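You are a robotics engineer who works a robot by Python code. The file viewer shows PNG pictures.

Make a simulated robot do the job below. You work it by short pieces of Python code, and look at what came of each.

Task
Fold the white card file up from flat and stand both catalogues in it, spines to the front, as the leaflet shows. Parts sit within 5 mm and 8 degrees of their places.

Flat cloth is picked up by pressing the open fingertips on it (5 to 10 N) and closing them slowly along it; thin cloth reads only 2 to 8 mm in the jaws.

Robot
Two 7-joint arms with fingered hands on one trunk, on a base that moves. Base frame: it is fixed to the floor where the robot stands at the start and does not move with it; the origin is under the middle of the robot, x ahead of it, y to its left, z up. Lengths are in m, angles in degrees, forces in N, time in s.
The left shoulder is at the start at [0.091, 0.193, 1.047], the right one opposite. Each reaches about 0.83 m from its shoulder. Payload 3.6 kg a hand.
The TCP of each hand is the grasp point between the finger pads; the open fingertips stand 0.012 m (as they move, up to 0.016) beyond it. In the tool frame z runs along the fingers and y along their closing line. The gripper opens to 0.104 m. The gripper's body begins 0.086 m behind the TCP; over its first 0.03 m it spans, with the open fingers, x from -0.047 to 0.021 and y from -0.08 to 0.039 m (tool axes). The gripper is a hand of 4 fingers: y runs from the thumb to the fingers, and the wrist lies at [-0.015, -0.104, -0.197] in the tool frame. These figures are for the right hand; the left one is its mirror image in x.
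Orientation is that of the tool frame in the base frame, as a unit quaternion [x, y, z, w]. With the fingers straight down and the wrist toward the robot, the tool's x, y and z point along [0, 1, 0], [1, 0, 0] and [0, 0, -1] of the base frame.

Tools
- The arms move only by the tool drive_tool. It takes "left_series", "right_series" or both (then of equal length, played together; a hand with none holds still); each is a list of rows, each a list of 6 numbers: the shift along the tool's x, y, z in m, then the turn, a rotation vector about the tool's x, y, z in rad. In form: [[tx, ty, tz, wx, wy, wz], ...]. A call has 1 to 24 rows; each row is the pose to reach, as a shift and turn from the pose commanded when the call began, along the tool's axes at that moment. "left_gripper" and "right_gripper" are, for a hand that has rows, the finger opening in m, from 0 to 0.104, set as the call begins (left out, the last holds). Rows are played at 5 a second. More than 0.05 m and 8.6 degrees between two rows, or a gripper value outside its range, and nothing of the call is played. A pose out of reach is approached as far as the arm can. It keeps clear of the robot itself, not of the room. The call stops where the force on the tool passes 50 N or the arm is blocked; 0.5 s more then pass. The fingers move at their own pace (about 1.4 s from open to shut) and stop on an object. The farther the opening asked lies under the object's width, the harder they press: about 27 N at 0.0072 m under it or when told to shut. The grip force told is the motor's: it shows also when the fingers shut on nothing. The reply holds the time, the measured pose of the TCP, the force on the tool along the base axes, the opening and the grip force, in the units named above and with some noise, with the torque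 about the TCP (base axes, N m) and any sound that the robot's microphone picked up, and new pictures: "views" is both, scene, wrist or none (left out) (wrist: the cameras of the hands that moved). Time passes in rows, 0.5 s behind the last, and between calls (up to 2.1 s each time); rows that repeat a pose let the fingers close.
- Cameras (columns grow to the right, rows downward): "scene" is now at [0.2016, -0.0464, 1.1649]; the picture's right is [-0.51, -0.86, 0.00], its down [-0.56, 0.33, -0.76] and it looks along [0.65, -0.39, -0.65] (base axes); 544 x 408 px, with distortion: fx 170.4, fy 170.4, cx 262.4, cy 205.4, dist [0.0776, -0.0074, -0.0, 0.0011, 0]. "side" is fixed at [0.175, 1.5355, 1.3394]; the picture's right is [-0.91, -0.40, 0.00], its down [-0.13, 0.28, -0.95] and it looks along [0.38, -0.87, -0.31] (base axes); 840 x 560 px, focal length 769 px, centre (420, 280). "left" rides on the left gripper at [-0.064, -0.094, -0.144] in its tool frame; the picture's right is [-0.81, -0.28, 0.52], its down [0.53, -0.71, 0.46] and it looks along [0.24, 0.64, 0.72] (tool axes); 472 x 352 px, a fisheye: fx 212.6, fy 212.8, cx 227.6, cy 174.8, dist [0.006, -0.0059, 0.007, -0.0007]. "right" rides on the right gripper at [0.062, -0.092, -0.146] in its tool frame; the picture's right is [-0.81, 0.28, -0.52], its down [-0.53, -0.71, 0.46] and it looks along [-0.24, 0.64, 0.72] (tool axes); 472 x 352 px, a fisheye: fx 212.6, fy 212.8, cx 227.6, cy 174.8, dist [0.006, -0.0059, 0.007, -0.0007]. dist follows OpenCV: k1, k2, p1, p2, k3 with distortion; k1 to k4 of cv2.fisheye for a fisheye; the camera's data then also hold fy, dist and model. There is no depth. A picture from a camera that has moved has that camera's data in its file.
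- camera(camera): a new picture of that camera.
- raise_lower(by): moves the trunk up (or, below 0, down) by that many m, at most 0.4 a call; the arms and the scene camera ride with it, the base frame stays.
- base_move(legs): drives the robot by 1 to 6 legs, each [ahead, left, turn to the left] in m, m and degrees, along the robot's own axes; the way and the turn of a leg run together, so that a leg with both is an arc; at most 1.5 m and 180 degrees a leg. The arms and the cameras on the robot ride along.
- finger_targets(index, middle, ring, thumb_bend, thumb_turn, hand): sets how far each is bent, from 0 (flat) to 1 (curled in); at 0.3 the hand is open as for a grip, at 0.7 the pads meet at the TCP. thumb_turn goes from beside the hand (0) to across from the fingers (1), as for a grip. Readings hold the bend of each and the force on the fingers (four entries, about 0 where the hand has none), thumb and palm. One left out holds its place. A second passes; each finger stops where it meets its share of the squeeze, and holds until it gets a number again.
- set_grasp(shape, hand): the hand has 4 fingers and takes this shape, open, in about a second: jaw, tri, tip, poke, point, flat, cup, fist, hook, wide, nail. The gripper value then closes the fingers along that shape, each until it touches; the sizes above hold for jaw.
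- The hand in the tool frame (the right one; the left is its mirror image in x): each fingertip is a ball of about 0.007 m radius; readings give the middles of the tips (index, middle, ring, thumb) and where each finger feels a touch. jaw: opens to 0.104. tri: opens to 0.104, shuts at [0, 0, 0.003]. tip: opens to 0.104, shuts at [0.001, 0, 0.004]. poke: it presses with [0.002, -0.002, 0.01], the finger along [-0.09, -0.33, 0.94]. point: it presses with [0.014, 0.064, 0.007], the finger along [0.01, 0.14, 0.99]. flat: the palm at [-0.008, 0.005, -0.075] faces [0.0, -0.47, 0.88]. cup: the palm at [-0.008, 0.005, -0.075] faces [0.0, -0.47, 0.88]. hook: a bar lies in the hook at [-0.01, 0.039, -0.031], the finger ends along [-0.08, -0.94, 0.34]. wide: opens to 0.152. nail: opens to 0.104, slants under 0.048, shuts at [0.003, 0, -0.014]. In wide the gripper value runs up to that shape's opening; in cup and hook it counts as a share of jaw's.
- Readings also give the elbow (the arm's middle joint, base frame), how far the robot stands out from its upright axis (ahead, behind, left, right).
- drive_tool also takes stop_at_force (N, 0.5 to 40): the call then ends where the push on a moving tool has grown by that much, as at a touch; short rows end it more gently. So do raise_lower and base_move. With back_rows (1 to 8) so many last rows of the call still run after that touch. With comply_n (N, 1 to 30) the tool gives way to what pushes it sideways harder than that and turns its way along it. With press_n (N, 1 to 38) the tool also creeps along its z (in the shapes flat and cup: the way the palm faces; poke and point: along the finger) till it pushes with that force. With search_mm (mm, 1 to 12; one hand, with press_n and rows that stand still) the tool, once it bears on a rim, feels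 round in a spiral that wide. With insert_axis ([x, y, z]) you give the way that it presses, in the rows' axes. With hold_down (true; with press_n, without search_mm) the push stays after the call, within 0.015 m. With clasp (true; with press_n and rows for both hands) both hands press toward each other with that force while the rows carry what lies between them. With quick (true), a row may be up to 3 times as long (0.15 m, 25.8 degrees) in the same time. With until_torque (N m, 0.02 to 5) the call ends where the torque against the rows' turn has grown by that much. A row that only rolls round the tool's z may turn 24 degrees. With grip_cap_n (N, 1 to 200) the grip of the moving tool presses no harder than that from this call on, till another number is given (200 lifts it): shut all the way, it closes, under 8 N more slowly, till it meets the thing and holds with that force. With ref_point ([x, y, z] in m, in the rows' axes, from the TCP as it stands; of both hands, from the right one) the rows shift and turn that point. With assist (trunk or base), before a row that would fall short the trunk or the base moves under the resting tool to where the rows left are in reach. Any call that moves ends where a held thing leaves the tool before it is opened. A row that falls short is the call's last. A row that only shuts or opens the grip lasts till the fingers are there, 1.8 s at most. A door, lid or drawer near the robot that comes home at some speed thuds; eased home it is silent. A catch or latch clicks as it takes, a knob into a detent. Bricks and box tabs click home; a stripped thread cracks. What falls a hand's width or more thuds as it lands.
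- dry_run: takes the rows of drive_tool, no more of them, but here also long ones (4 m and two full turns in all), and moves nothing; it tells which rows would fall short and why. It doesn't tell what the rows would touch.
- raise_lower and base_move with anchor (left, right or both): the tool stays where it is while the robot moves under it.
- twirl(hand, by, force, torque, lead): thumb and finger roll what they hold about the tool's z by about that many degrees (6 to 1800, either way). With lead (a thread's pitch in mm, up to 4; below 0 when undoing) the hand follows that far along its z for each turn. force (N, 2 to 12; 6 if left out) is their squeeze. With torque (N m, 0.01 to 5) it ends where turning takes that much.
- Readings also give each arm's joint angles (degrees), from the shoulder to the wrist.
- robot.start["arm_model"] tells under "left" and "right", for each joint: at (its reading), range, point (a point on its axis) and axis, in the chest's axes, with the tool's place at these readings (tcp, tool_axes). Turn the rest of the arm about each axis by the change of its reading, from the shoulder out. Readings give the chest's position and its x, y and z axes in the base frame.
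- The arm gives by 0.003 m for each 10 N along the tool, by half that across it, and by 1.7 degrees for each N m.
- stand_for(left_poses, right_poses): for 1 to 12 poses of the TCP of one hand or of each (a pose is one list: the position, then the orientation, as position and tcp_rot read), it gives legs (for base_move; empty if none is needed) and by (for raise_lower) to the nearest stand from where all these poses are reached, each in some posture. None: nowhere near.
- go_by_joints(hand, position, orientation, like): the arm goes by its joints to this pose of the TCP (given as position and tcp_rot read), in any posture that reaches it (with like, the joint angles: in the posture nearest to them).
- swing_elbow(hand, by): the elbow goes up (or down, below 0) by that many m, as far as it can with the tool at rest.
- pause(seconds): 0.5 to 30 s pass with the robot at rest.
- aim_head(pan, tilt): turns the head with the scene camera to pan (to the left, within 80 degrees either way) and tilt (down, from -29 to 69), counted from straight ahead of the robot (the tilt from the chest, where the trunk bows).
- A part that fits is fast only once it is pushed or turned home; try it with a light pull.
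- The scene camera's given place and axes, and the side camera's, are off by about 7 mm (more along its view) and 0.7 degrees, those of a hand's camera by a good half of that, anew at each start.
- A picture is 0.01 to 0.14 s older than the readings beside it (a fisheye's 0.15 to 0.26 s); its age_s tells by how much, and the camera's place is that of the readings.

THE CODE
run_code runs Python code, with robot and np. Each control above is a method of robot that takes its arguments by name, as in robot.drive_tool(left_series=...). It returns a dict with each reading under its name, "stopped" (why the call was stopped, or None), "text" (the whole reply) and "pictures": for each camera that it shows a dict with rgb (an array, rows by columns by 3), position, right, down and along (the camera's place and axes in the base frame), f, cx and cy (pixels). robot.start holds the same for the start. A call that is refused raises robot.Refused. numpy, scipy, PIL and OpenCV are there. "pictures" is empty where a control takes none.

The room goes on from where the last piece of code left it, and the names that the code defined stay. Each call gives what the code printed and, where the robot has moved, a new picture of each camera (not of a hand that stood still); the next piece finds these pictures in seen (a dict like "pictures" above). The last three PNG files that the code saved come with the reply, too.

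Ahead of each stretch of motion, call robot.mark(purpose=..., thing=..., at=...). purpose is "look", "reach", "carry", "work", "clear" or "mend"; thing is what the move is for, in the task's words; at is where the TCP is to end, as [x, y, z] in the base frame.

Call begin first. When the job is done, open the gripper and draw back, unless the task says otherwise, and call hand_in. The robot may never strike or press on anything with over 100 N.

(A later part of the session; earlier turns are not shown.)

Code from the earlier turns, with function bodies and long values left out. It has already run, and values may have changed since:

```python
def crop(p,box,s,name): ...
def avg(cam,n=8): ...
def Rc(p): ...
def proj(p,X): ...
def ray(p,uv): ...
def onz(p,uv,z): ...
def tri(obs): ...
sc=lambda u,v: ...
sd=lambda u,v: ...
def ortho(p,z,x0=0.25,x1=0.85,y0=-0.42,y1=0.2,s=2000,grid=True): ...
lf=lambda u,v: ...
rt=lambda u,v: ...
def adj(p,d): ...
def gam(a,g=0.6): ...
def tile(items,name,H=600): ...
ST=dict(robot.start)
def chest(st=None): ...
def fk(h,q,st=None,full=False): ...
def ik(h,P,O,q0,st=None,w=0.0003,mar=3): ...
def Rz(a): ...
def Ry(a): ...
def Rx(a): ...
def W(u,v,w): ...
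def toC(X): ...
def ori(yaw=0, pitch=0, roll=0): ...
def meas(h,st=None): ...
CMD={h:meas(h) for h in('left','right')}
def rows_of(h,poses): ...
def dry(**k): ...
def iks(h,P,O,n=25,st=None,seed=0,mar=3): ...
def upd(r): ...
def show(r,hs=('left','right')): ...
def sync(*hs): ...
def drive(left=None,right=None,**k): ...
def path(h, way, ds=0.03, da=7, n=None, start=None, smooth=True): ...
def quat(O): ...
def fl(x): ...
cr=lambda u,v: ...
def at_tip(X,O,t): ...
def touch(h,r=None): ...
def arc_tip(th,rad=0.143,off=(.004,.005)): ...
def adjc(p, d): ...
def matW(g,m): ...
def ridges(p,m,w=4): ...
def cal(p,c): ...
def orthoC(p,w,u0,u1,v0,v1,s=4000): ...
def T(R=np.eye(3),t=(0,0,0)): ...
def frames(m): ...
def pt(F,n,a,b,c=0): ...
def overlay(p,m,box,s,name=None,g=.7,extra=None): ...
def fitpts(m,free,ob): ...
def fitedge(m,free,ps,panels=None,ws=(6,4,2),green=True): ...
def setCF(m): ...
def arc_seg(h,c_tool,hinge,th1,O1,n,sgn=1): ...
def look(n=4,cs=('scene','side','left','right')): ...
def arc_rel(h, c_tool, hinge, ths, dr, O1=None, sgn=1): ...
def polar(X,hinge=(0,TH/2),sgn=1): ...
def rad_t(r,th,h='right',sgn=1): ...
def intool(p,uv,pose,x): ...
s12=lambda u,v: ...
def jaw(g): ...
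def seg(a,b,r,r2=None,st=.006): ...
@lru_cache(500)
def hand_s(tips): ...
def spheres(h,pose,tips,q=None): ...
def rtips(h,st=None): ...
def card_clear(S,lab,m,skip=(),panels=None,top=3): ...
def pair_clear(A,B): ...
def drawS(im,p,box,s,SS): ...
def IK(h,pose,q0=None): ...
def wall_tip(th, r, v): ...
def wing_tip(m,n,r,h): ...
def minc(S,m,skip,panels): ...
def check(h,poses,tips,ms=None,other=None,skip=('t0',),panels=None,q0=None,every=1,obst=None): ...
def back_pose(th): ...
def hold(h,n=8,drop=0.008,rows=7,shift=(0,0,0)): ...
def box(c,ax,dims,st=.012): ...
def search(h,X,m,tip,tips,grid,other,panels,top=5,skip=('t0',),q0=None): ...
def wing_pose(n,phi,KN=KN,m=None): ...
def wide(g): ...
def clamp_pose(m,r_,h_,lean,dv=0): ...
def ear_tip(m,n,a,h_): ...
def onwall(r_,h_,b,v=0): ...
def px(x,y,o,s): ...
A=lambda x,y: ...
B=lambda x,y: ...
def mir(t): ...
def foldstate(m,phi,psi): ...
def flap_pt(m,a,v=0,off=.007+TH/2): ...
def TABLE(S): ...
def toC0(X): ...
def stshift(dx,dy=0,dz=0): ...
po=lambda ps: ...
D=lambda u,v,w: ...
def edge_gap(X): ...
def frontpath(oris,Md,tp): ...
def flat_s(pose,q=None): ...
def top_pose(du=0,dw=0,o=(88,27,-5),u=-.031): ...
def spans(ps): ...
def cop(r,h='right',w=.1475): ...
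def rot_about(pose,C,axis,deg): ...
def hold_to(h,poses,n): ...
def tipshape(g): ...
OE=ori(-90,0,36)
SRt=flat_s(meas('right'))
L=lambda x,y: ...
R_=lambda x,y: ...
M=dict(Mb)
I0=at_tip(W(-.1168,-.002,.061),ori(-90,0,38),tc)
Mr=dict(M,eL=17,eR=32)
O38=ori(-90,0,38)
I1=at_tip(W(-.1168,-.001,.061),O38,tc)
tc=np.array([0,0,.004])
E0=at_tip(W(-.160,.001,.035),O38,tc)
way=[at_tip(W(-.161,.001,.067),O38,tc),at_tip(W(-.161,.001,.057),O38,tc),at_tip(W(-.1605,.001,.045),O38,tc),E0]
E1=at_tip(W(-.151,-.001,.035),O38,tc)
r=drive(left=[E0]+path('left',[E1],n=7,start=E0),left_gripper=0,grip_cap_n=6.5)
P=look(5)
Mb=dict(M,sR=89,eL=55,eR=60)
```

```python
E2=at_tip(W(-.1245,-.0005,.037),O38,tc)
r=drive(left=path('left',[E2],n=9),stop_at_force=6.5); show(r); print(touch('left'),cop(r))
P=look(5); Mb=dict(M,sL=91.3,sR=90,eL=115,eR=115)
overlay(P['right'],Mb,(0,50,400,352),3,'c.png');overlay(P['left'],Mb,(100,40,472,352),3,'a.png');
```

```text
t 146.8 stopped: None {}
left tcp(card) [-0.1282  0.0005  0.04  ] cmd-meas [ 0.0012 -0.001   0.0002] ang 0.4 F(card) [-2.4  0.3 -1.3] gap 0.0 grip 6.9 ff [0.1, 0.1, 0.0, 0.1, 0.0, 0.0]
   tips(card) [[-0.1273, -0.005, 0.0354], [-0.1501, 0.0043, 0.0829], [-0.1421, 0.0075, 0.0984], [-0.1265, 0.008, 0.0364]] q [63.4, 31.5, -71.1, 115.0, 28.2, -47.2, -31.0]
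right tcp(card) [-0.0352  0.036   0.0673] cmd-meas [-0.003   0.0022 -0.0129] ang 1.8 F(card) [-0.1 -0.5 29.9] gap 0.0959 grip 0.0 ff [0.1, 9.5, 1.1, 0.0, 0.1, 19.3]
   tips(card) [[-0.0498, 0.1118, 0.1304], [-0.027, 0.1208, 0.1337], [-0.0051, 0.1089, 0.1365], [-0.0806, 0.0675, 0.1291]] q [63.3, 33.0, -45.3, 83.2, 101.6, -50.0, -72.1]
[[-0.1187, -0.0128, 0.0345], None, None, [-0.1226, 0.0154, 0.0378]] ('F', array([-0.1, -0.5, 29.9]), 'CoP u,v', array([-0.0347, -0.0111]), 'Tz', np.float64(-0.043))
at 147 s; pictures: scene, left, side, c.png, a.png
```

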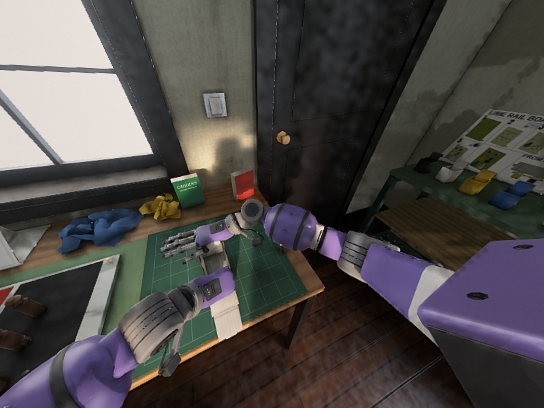

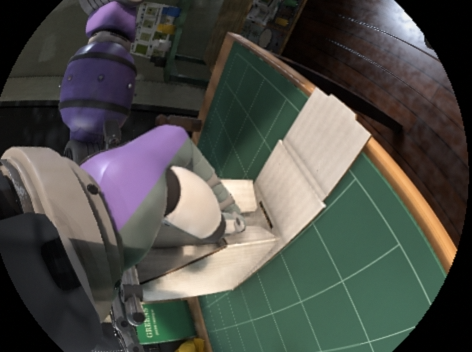

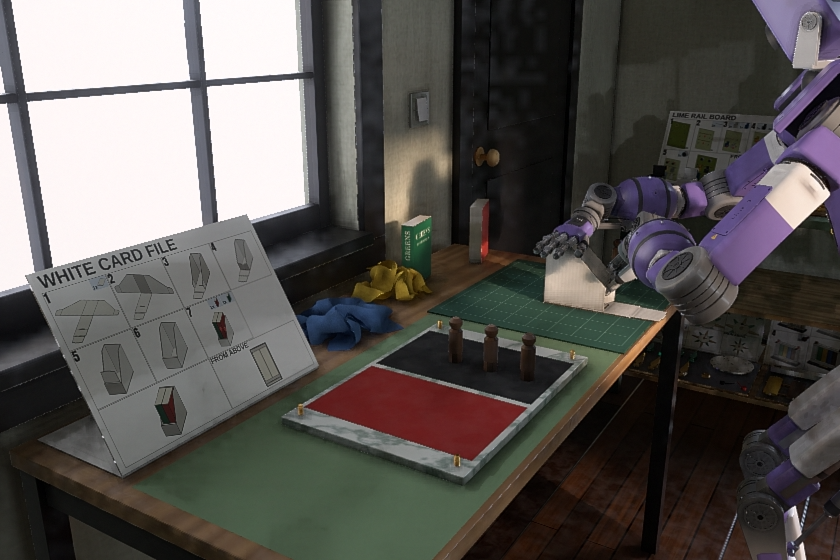

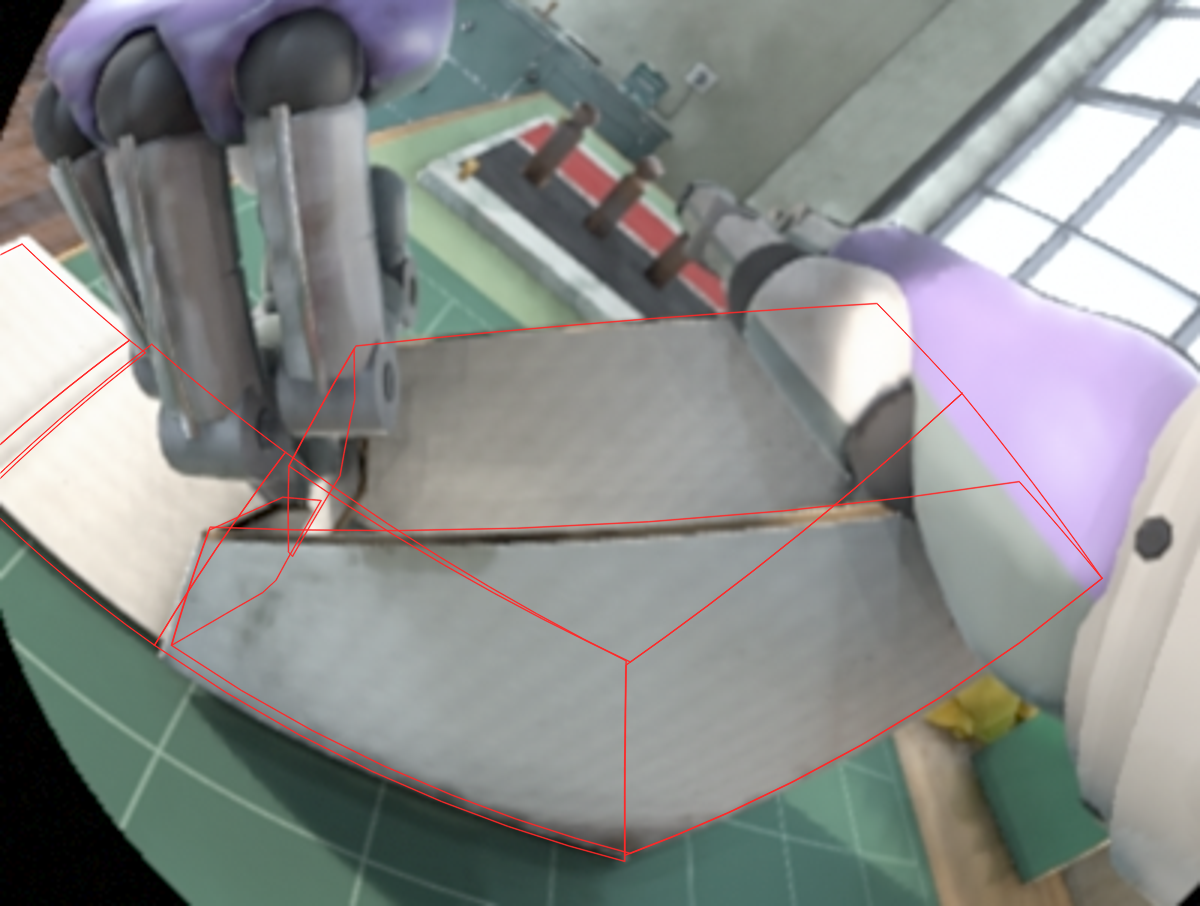

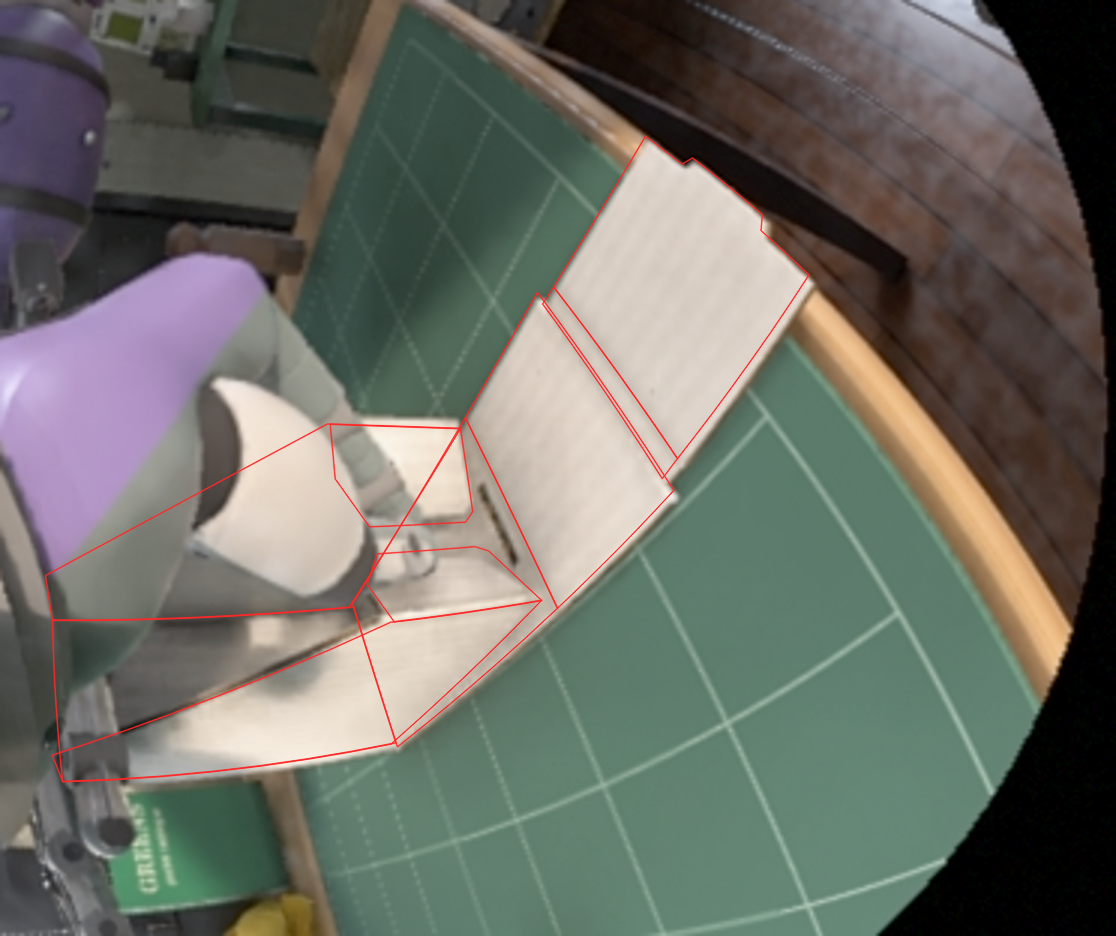

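```python
E3=at_tip(W(-.1165,-.002,.036),O38,tc)
r=drive(left=path('left',[E3],n=5),stop_at_force=3); show(r); print(touch('left'),cop(r))
P=look(5); Mb=dict(M,sL=91.3,sR=89.3,eL=128,eR=128)
overlay(P['right'],Mb,(0,50,400,352),3,'c.png');overlay(P['left'],Mb,(100,40,472,352),3,'a.png');
```

```text
t 148.3 stopped: None {}
left tcp(card) [-0.1187  0.0004  0.0401] cmd-meas [-0.0002 -0.0024 -0.0009] ang 0.4 F(card) [-1.6 -0.4  0. ] gap 0.0 grip 6.3 ff [0.0, 0.0, 0.0, 0.1, 0.1, 0.0]
   tips(card) [[-0.1187, -0.0025, 0.0344], [-0.1472, 0.0029, 0.0923], [-0.1389, 0.0058, 0.1068], [-0.1172, 0.0067, 0.0369]] q [64.4, 30.7, -71.1, 113.2, 29.4, -46.6, -31.8]
right tcp(card) [-0.0351  0.0381  0.0693] cmd-meas [-0.0031  0.0002 -0.0149] ang 1.6 F(card) [-0.2  2.5 30. ] gap 0.0959 grip 0.1 ff [0.1, 11.4, 5.5, 0.0, 0.1, 13.8]
   tips(card) [[-0.0498, 0.1134, 0.1329], [-0.0266, 0.1224, 0.1345], [-0.005, 0.1121, 0.1401], [-0.0805, 0.0691, 0.1313]] q [63.1, 32.8, -45.1, 83.1, 102.0, -50.0, -72.5]
[[-0.1092, -0.0128, 0.0346], None, None, [-0.1131, 0.0154, 0.0379]] ('F', array([-0.2,  2.5, 30. ]), 'CoP u,v', array([-0.0331,  0.0073]), 'Tz', np.float64(-0.009))
at 148 s; pictures: scene, left, side, c.png, a.png
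```

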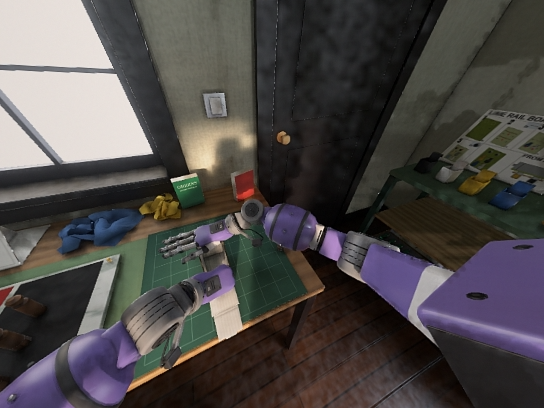

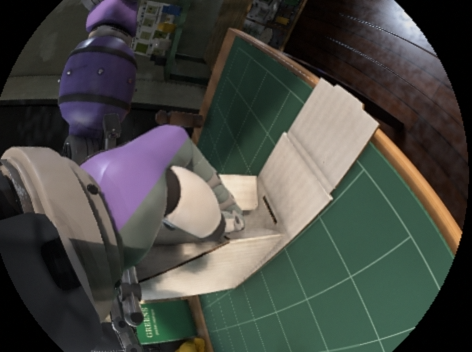

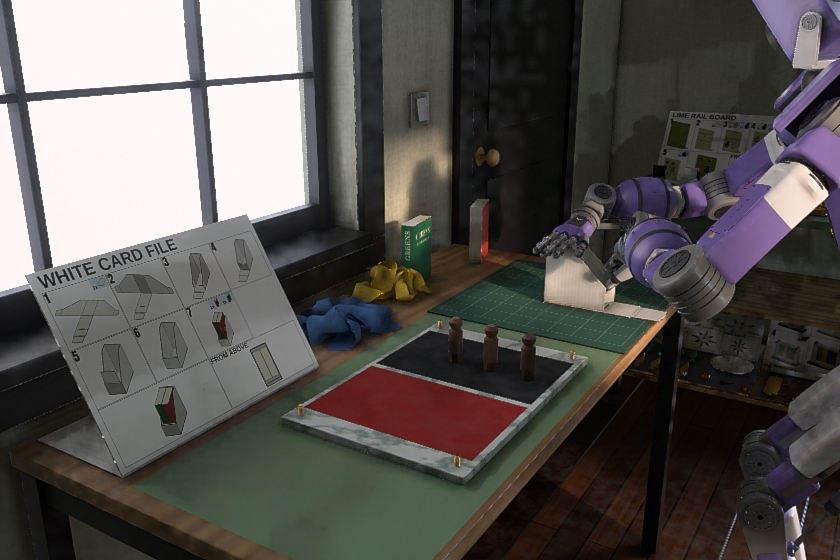

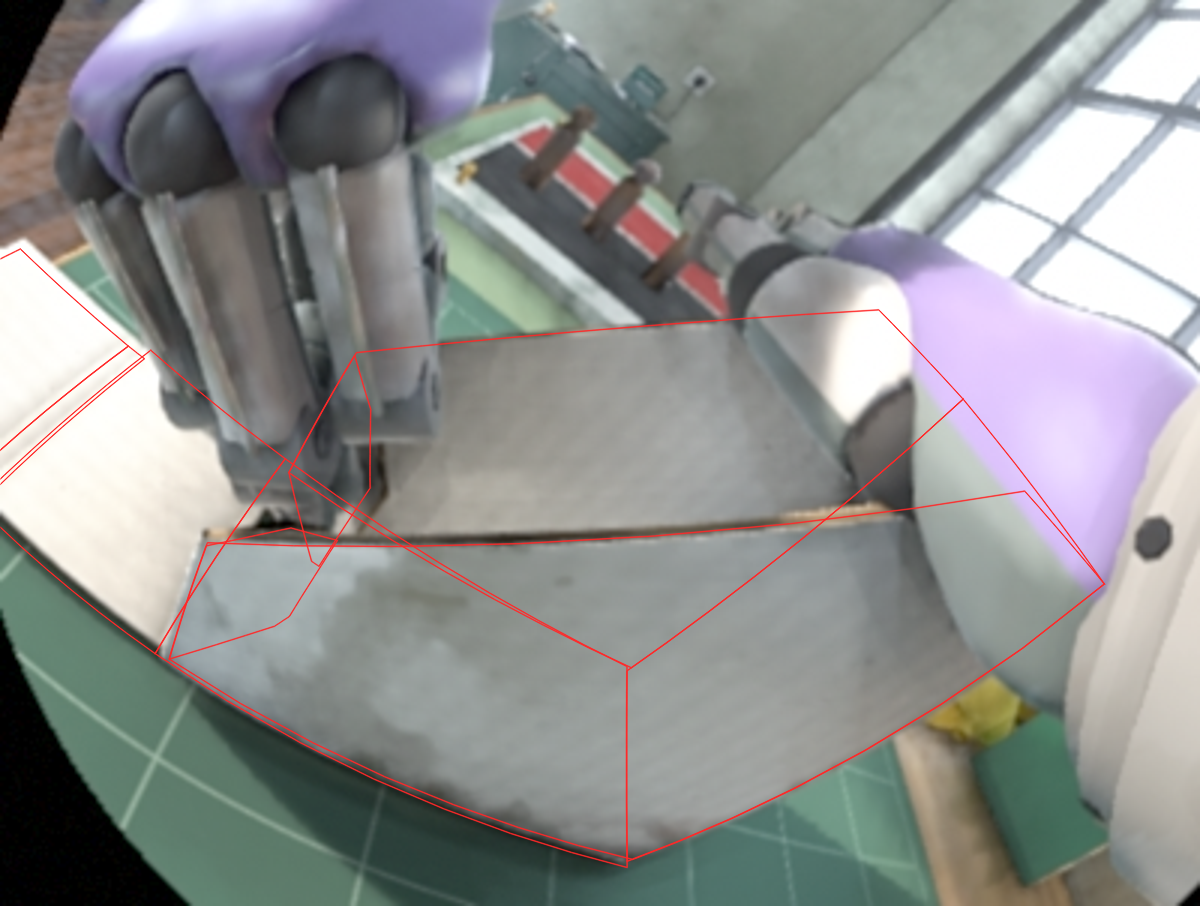

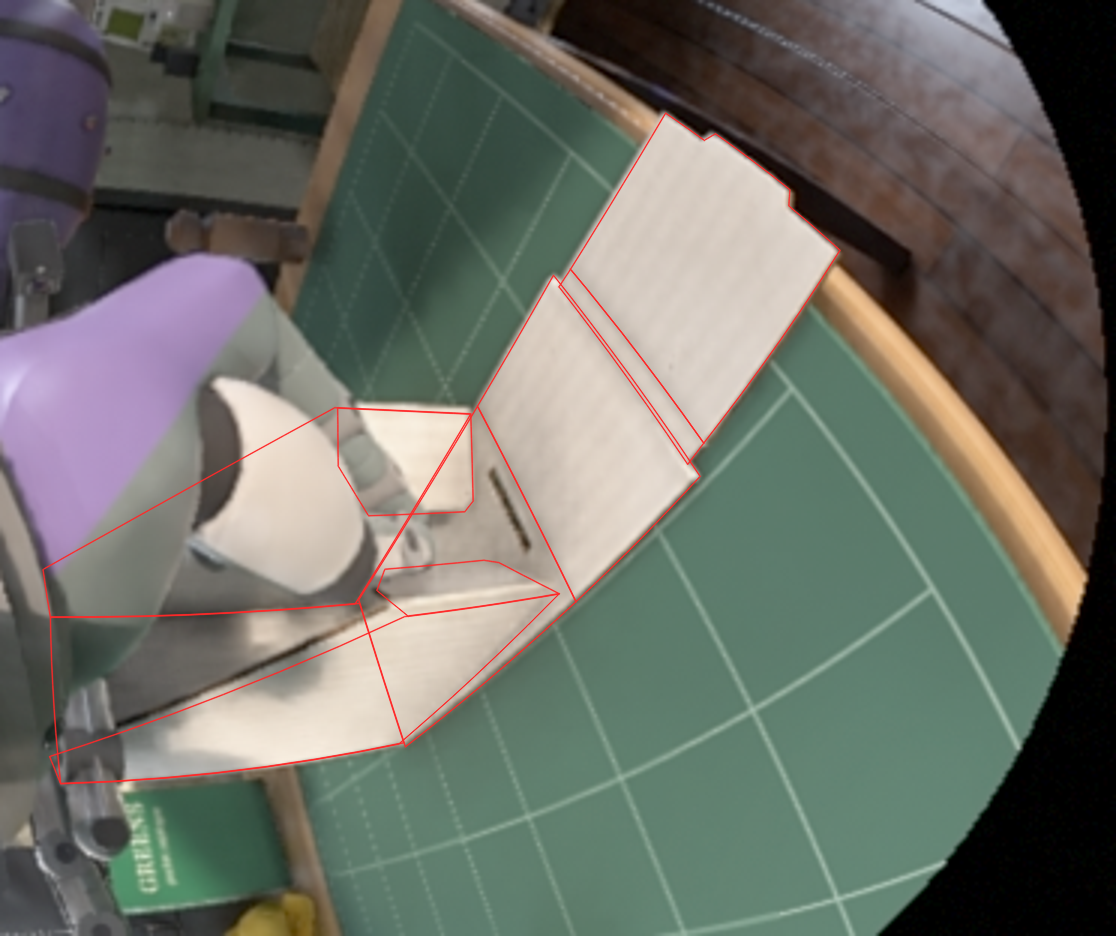

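```python
M.update(sL=92,sR=89.6,eL=62,eR=60); sync('left')
tp=tipshape(.07); ti=mir(tp)[0]; print(tp,'edge at tab',edge_gap(W(-.254,0,0)))
OT=ori(-72,12,62)
T0=at_tip(W(-.270,0,-.0135),OT,ti); T1=at_tip(W(-.2555,0,-.0135),OT,ti)
A_=path('left',[at_tip(W(-.165,0,.037),ori(-88,0,42),tc)],n=4)
way=[at_tip(W(-.215,-.01,.04),ori(-80,6,52),ti*0+tc),at_tip(W(-.272,0,.018),ori(-73,11,61),ti),T0,T1]
B_=path('left',way[:2],ds=.025,da=6,start=A_[-1])+path('left',[T0],n=2,start=way[1])+[T1]
q=None
for i,ps in enumerate(A_+B_):
    g=0 if i<4 else min(.07,(i-3)*.02); q,ok,pts=IK('left',ps,q); S=spheres('left',ps,tipshape(g),q); t=TABLE(S[0])
    print(i,ok,q.round(0).astype(int),toC(ps[0]).round(3),card_clear(*S,M,top=3,panels=['flap','front','eL','eR'])[:3],round(t.min()*1000),S[1][t.argmin()])
dry(left=A_+B_);
```

```text
[[ 0.      0.042   0.0068]
 [-0.0096 -0.0026 -0.0454]
 [-0.0257 -0.0081 -0.0495]
 [ 0.     -0.0423  0.0058]] edge at tab -0.009763259542642455
0 True [ 62  31 -71 116  25 -48 -30] [-0.131  0.     0.04 ] [('eR', (-9, 'f0')), ('eL', (-8, 't3')), ('front', (28, 't0'))] 30 t0
1 True [ 59  32 -71 118  21 -48 -29] [-0.143  0.     0.04 ] [('eR', (-8, 't0')), ('eL', (-6, 't3')), ('front', (27, 't0'))] 30 t0
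2 True [ 57  32 -70 121  17 -49 -27] [-0.155  0.     0.04 ] [('eR', (-5, 't0')), ('eL', (0, 't3')), ('front', (28, 't0'))] 30 t0
3 True [ 54  33 -70 123  13 -50 -26] [-0.168 -0.     0.04 ] [('eR', (7, 't0')), ('eL', (11, 't0')), ('front', (28, 't0'))] 30 t0
4 True [ 47  32 -69 126   1 -50 -23] [-0.186 -0.004  0.041] [('eR', (25, 't0')), ('front', (27, 't3')), ('flap', (30, 't3'))] 30 t3
5 True [ 39  31 -68 127 -12 -48 -20] [-0.204 -0.007  0.042] [('flap', (26, 't3')), ('front', (28, 't3')), ('mat', (29, 't3'))] 29 t3
6 True [ 31  31 -67 128 -24 -46 -17] [-0.222 -0.008  0.041] [('flap', (24, 't3')), ('mat', (26, 't3')), ('front', (36, 't0'))] 26 t3
7 True [ 24  32 -65 128 -34 -42 -13] [-0.239  0.004  0.034] [('mat', (18, 't3')), ('flap', (19, 't3')), ('front', (40, 't0'))] 19 t3
8 True [ 17  33 -63 127 -45 -37  -7] [-0.256  0.015  0.027] [('mat', (11, 't3')), ('flap', (20, 't0')), ('front', (48, 't0'))] 20 t3
9 True [ 10  34 -60 126 -58 -34   2] [-0.273  0.027  0.02 ] [('mat', (3, 't3')), ('flap', (14, 't0')), ('front', (61, 't0'))] 22 t0
10 True [  5  35 -59 124 -73 -32  14] [-0.29   0.038  0.013] [('mat', (-5, 't3')), ('flap', (17, 't0')), ('front', (74, 't0'))] 28 t0
11 True [  6  34 -59 120 -80 -32  21] [-0.289  0.038 -0.003] [('mat', (-21, 'cam')), ('flap', (10, 't0')), ('front', (72, 't0'))] 20 t0
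12 True [  7  33 -60 115 -86 -32  29] [-0.289  0.038 -0.019] [('mat', (-40, 'cam')), ('flap', (14, 't0')), ('front', (72, 't0'))] 19 t0
13 True [  8  32 -59 115 -83 -31  27] [-0.274  0.038 -0.019] [('mat', (-40, 'cam')), ('flap', (5, 't0')), ('front', (58, 't0'))] 4 t0
every row is in reach
left fingertips at the last pose, as now bent (base frame): [[0.301, -0.004, 0.741], [0.25, 0.001, 0.778], [0.249, 0.006, 0.795], [0.299, 0.006, 0.741]]
at 148 s; pictures: scene, side
```

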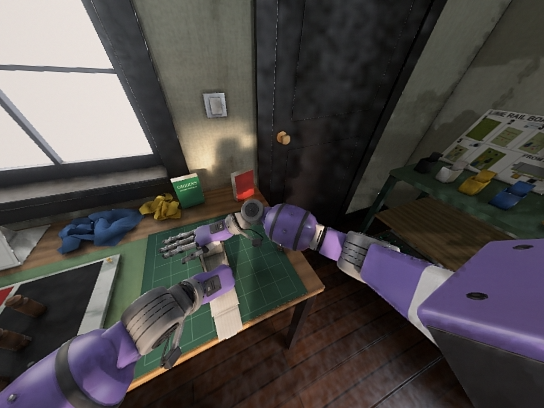

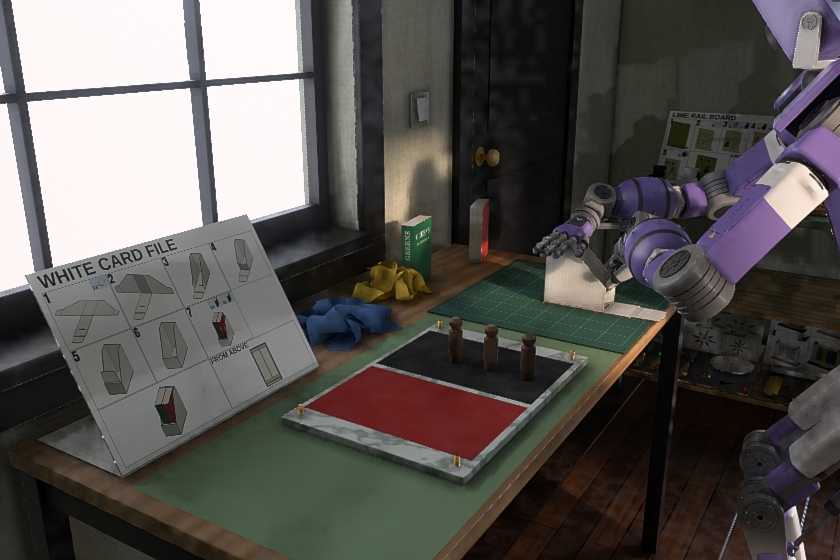

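```python
robot.mark(purpose='reach',thing='card file front wall',at=fl(T1[0]))
r=drive(left=A_[:3]); print(r['stopped'],toC(meas('left')[0]))
rest=path('left',[A_[-1]]+way[:2],ds=.025,da=6)+path('left',[T0],n=2,start=way[1])
# the fingers open only once they are clear of the ears
r=drive(left=rest[:1]); print(r['stopped'])
r=drive(left=rest[1:],left_gripper=.07,grip_cap_n=200); show(r); print(cop(r),r['left_fingertips'])
P=look(5); Mb=dict(M)
overlay(P['right'],Mb,(0,50,400,352),3,'c.png');overlay(P['left'],Mb,(100,20,472,352),3,'a.png',extra=meas('left')[0]+np.array(r['left_fingertips'])@meas('left')[1].T);overlay(P['side'],Mb,(530,200,720,345),6,'b.png');
```

```text
stopped in row 3 (left hand): the held thing left the tool; the commanded pose is now the measured one [-0.1547  0.0014  0.0397]
None
t 152.6 stopped: None {}
left tcp(card) [-0.287   0.037  -0.0196] cmd-meas [-0.0016  0.0009  0.0005] ang 0.3 F(card) [ 0.3 -0.6  0.6] gap 0.0695 grip 0.1 ff [0.0, 0.0, 0.0, 0.1, 0.0, 0.1]
   tips(card) [[-0.2711, -0.0013, -0.0127], [-0.3249, 0.0345, 0.0083], [-0.3281, 0.0436, 0.0255], [-0.2967, 0.0773, -0.0298]] q [1.6, 29.9, -53.2, 115.4, -88.9, -26.3, 27.9]
right tcp(card) [-0.0344  0.0367  0.0676] cmd-meas [-0.0038  0.0015 -0.0132] ang 1.8 F(card) [-0.2 -0.5 30. ] gap 0.0959 grip 0.1 ff [0.0, 6.5, 3.2, 0.0, 0.0, 19.9]
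   tips(card) [[-0.0489, 0.1125, 0.1307], [-0.0251, 0.1207, 0.1352], [-0.0044, 0.11, 0.1383], [-0.0797, 0.0683, 0.1295]] q [63.3, 33.1, -45.4, 83.4, 101.4, -50.0, -71.9]
('F', array([-0.2, -0.5, 30. ]), 'CoP u,v', array([-0.0333, -0.0122]), 'Tz', np.float64(-0.028)) [[0.0, 0.0418, 0.0039], [0.0087, -0.0033, -0.0462], [0.0252, -0.0091, -0.0552], [0.0002, -0.0426, 0.0034]]
at 153 s; pictures: scene, left, side, c.png, a.png, b.png
```

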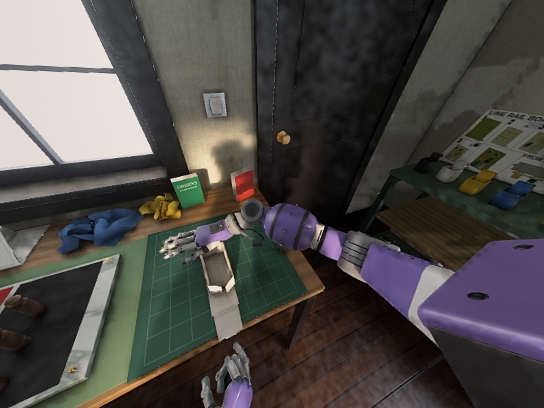

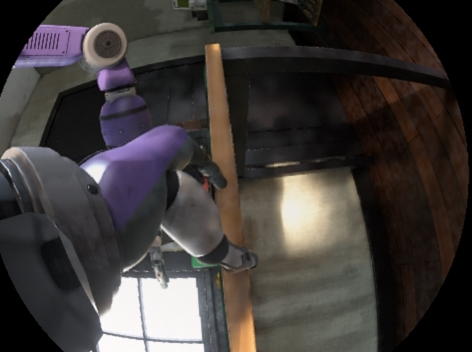

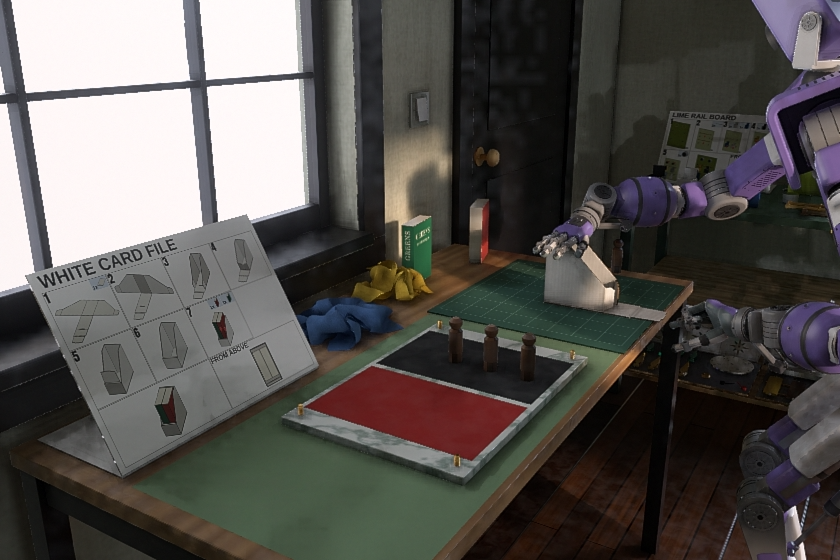

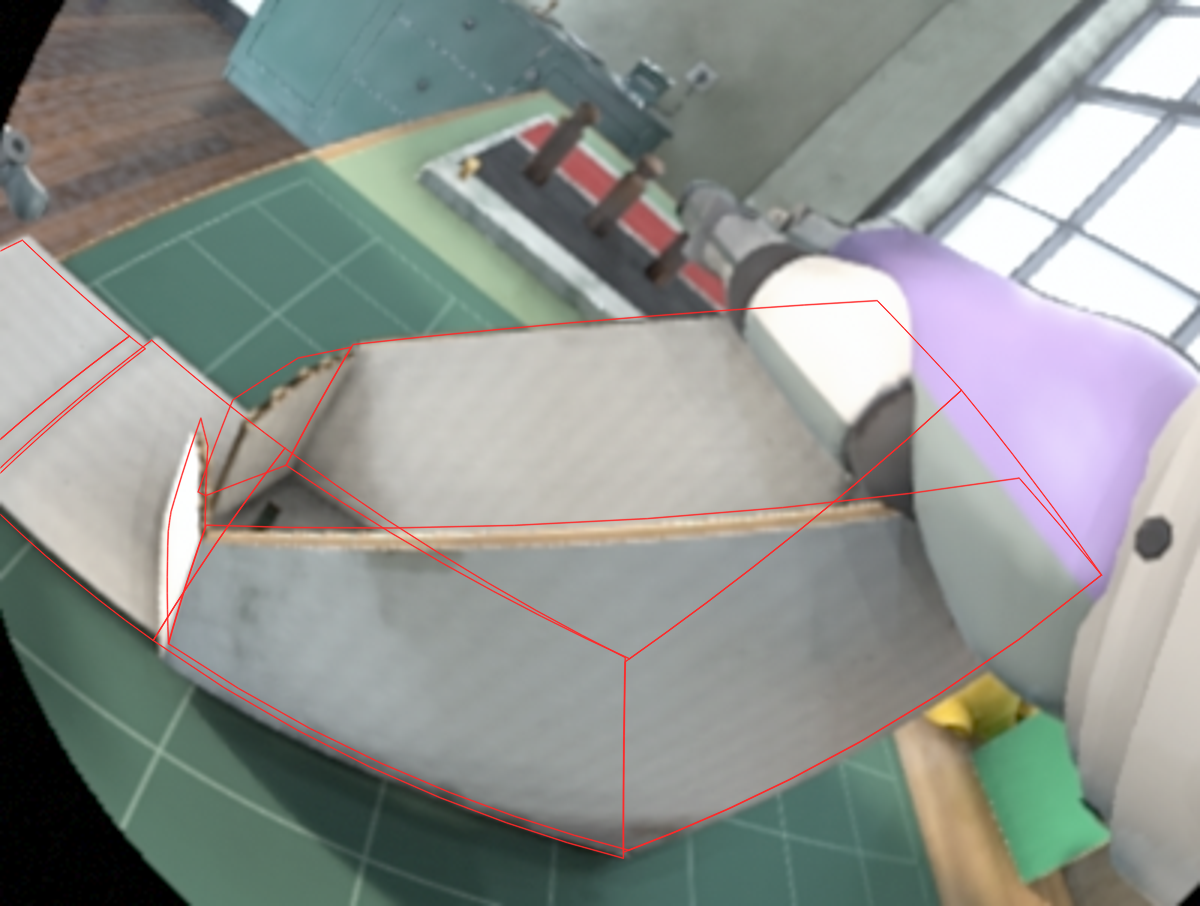

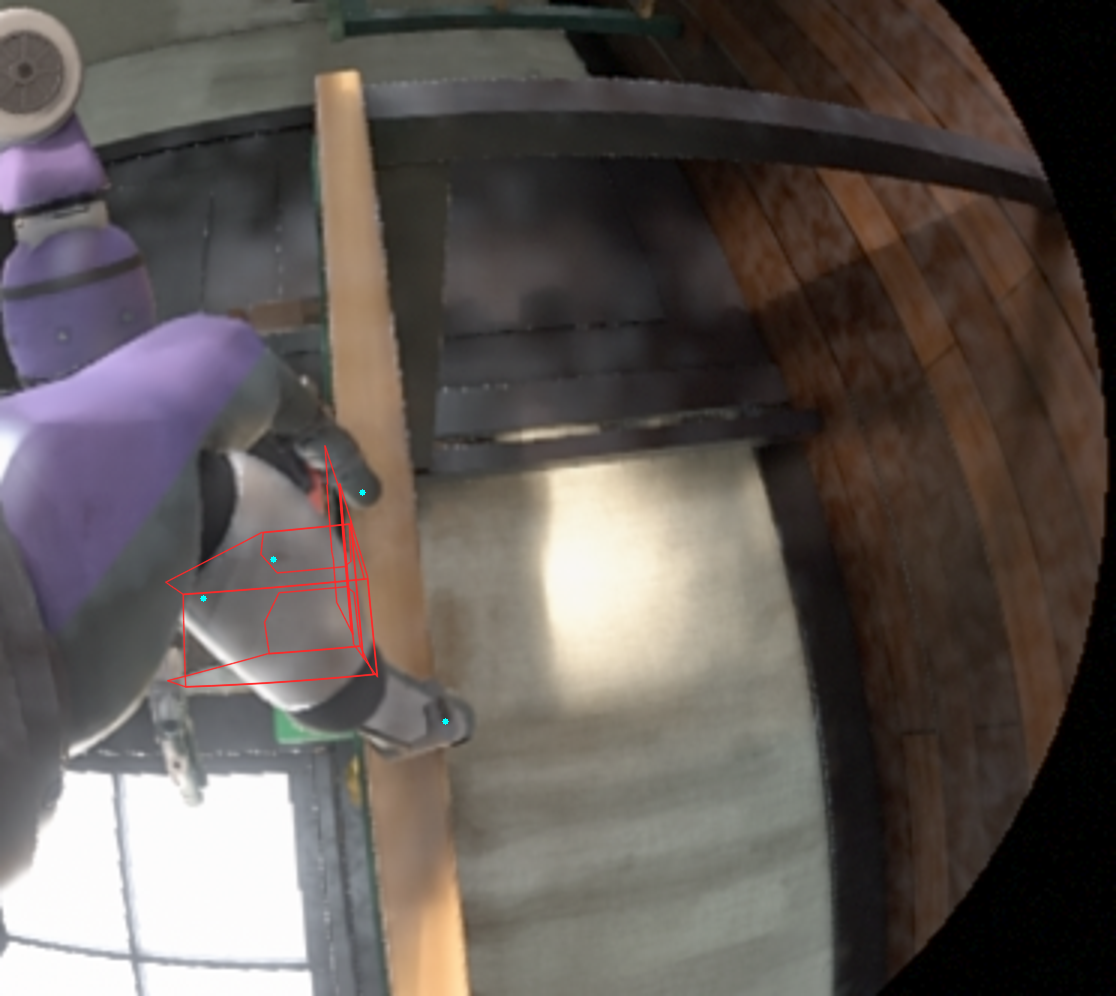

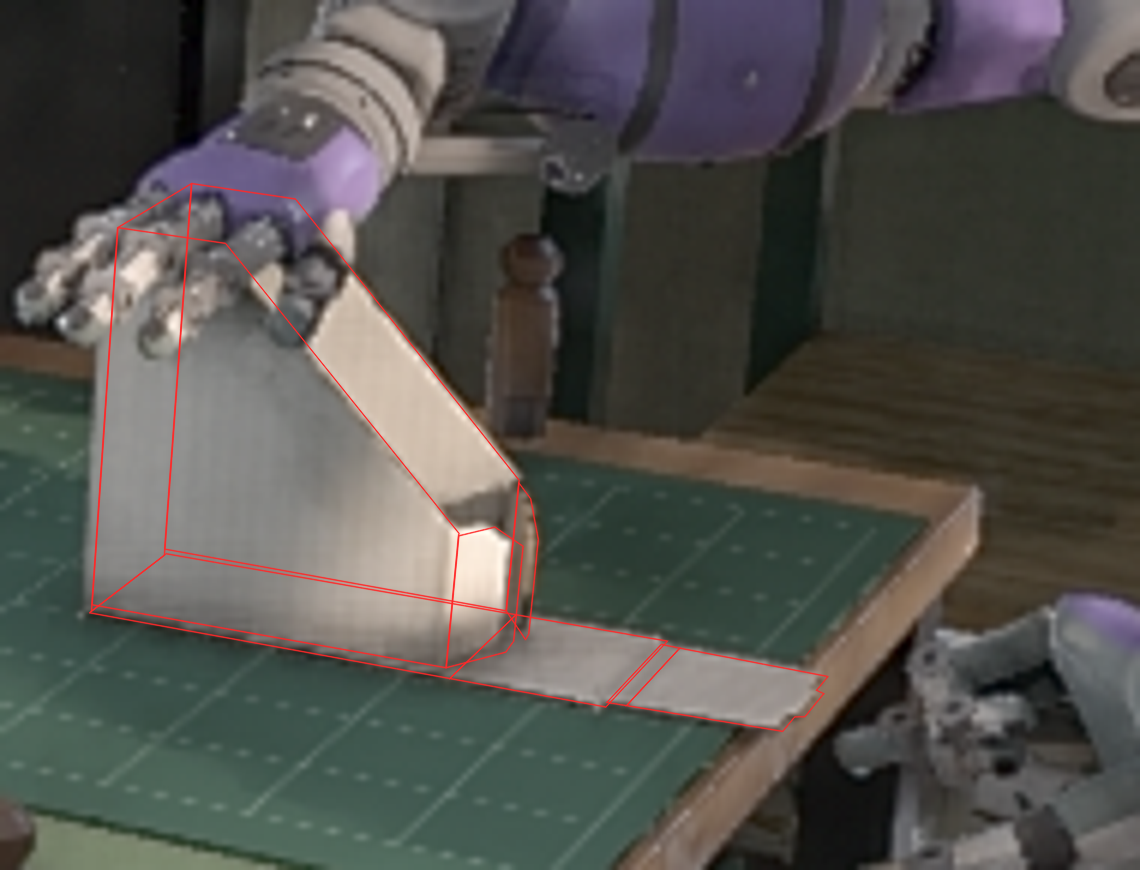

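```python
M.update(eL=72,eR=62,sR=89); ti=np.array(ST['left_fingertips'][0]); tp=rtips('left')
def idx(u,w,o,v=0): return at_tip(W(u,v,w),ori(*o),ti)
def arcpt(phi,r_=.105,off=.0095): a=np.radians(phi); return (-.1355-r_*np.cos(a)-off*np.sin(a),.00125+r_*np.sin(a)-off*np.cos(a))
Lp=[idx(-.262,-.0135,(-72,12,62)),idx(-.2545,-.0125,(-72,12,62)),idx(-.2535,-.004,(-72,12,62)),idx(-.251,.005,(-72,12,62)),idx(-.2475,.014,(-72,12,61)),idx(-.2425,.023,(-72,12,60)),
    idx(*arcpt(24),(-72,13,58)),idx(*arcpt(30),(-72,13,56)),idx(*arcpt(36),(-72,14,54)),idx(*arcpt(42),(-71,14,52))]
R0=CMD['right']; Cb=W(0,0,.00125)+(R0[0]-meas('right')[0])
def rock(f): p=rot_about(R0,Cb,D(0,1,0),4.2*f); return (p[0]+D(.0025*f,0,0),p[1])
Rp=[rock(f) for f in(.15,.35,.55,.75,.9,1)]
dry(left=Lp,right=Rp+[Rp[-1]]*4)
robot.mark(purpose='work',thing='card file front wall',at=fl(Lp[-1][0]))
r=drive(left=Lp,right=Rp); show(r); print(cop(r),touch('right'),touch('left'))
P=look(5); Mb=dict(M,back=86.5,front=42)
overlay(P['right'],Mb,(0,50,400,352),3,'c.png');overlay(P['scene'],Mb,(170,210,280,360),7,'a.png');overlay(P['side'],Mb,(530,200,720,345),6,'b.png');
```

```text
every row is in reach
left fingertips at the last pose, as now bent (base frame): [[0.349, -0.047, 0.828], [0.304, -0.002, 0.855], [0.305, 0.008, 0.87], [0.331, 0.034, 0.808]]
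right fingertips at the last pose, as now bent (base frame): [[0.539, 0.044, 0.884], [0.564, 0.05, 0.886], [0.584, 0.036, 0.887], [0.503, 0.004, 0.885]]
t 155.1 stopped: None {}
left tcp(card) [-0.2345  0.0359  0.0557] cmd-meas [-0.0017  0.002   0.001 ] ang 0.2 F(card) [-0.8 -0.4 -1.5] gap 0.0708 grip 0.1 ff [1.4, 0.0, 0.1, 0.0, 0.0, 0.0]
   tips(card) [[-0.2182, -0.002, 0.0634], [-0.2677, 0.0368, 0.0891], [-0.2681, 0.0473, 0.1057], [-0.2451, 0.0755, 0.0436]] q [18.5, 35.4, -57.9, 133.2, -35.6, -39.8, -5.1]
right tcp(card) [-0.0292  0.0366  0.0712] cmd-meas [-0.0016  0.0017 -0.0145] ang 2.0 F(card) [-2.4  1.2 28.4] gap 0.0959 grip 0.0 ff [0.0, 12.5, 1.9, 0.1, 0.0, 14.1]
   tips(card) [[-0.039, 0.1122, 0.1353], [-0.0148, 0.1214, 0.1379], [0.0058, 0.1095, 0.1399], [-0.07, 0.0682, 0.136]] q [65.5, 31.6, -45.4, 79.4, 102.9, -52.8, -70.2]
('F', array([-2.4,  1.2, 28.4]), 'CoP u,v', array([-0.0217,  0.0025]), 'Tz', np.float64(-0.049)) [None, [-0.0233, 0.0366, 0.1492], [-0.0036, 0.0378, 0.1476], None] [[-0.2088, -0.002, 0.0642], None, None, None]
at 155 s; pictures: scene, right, left, side, c.png, a.png, b.png
```

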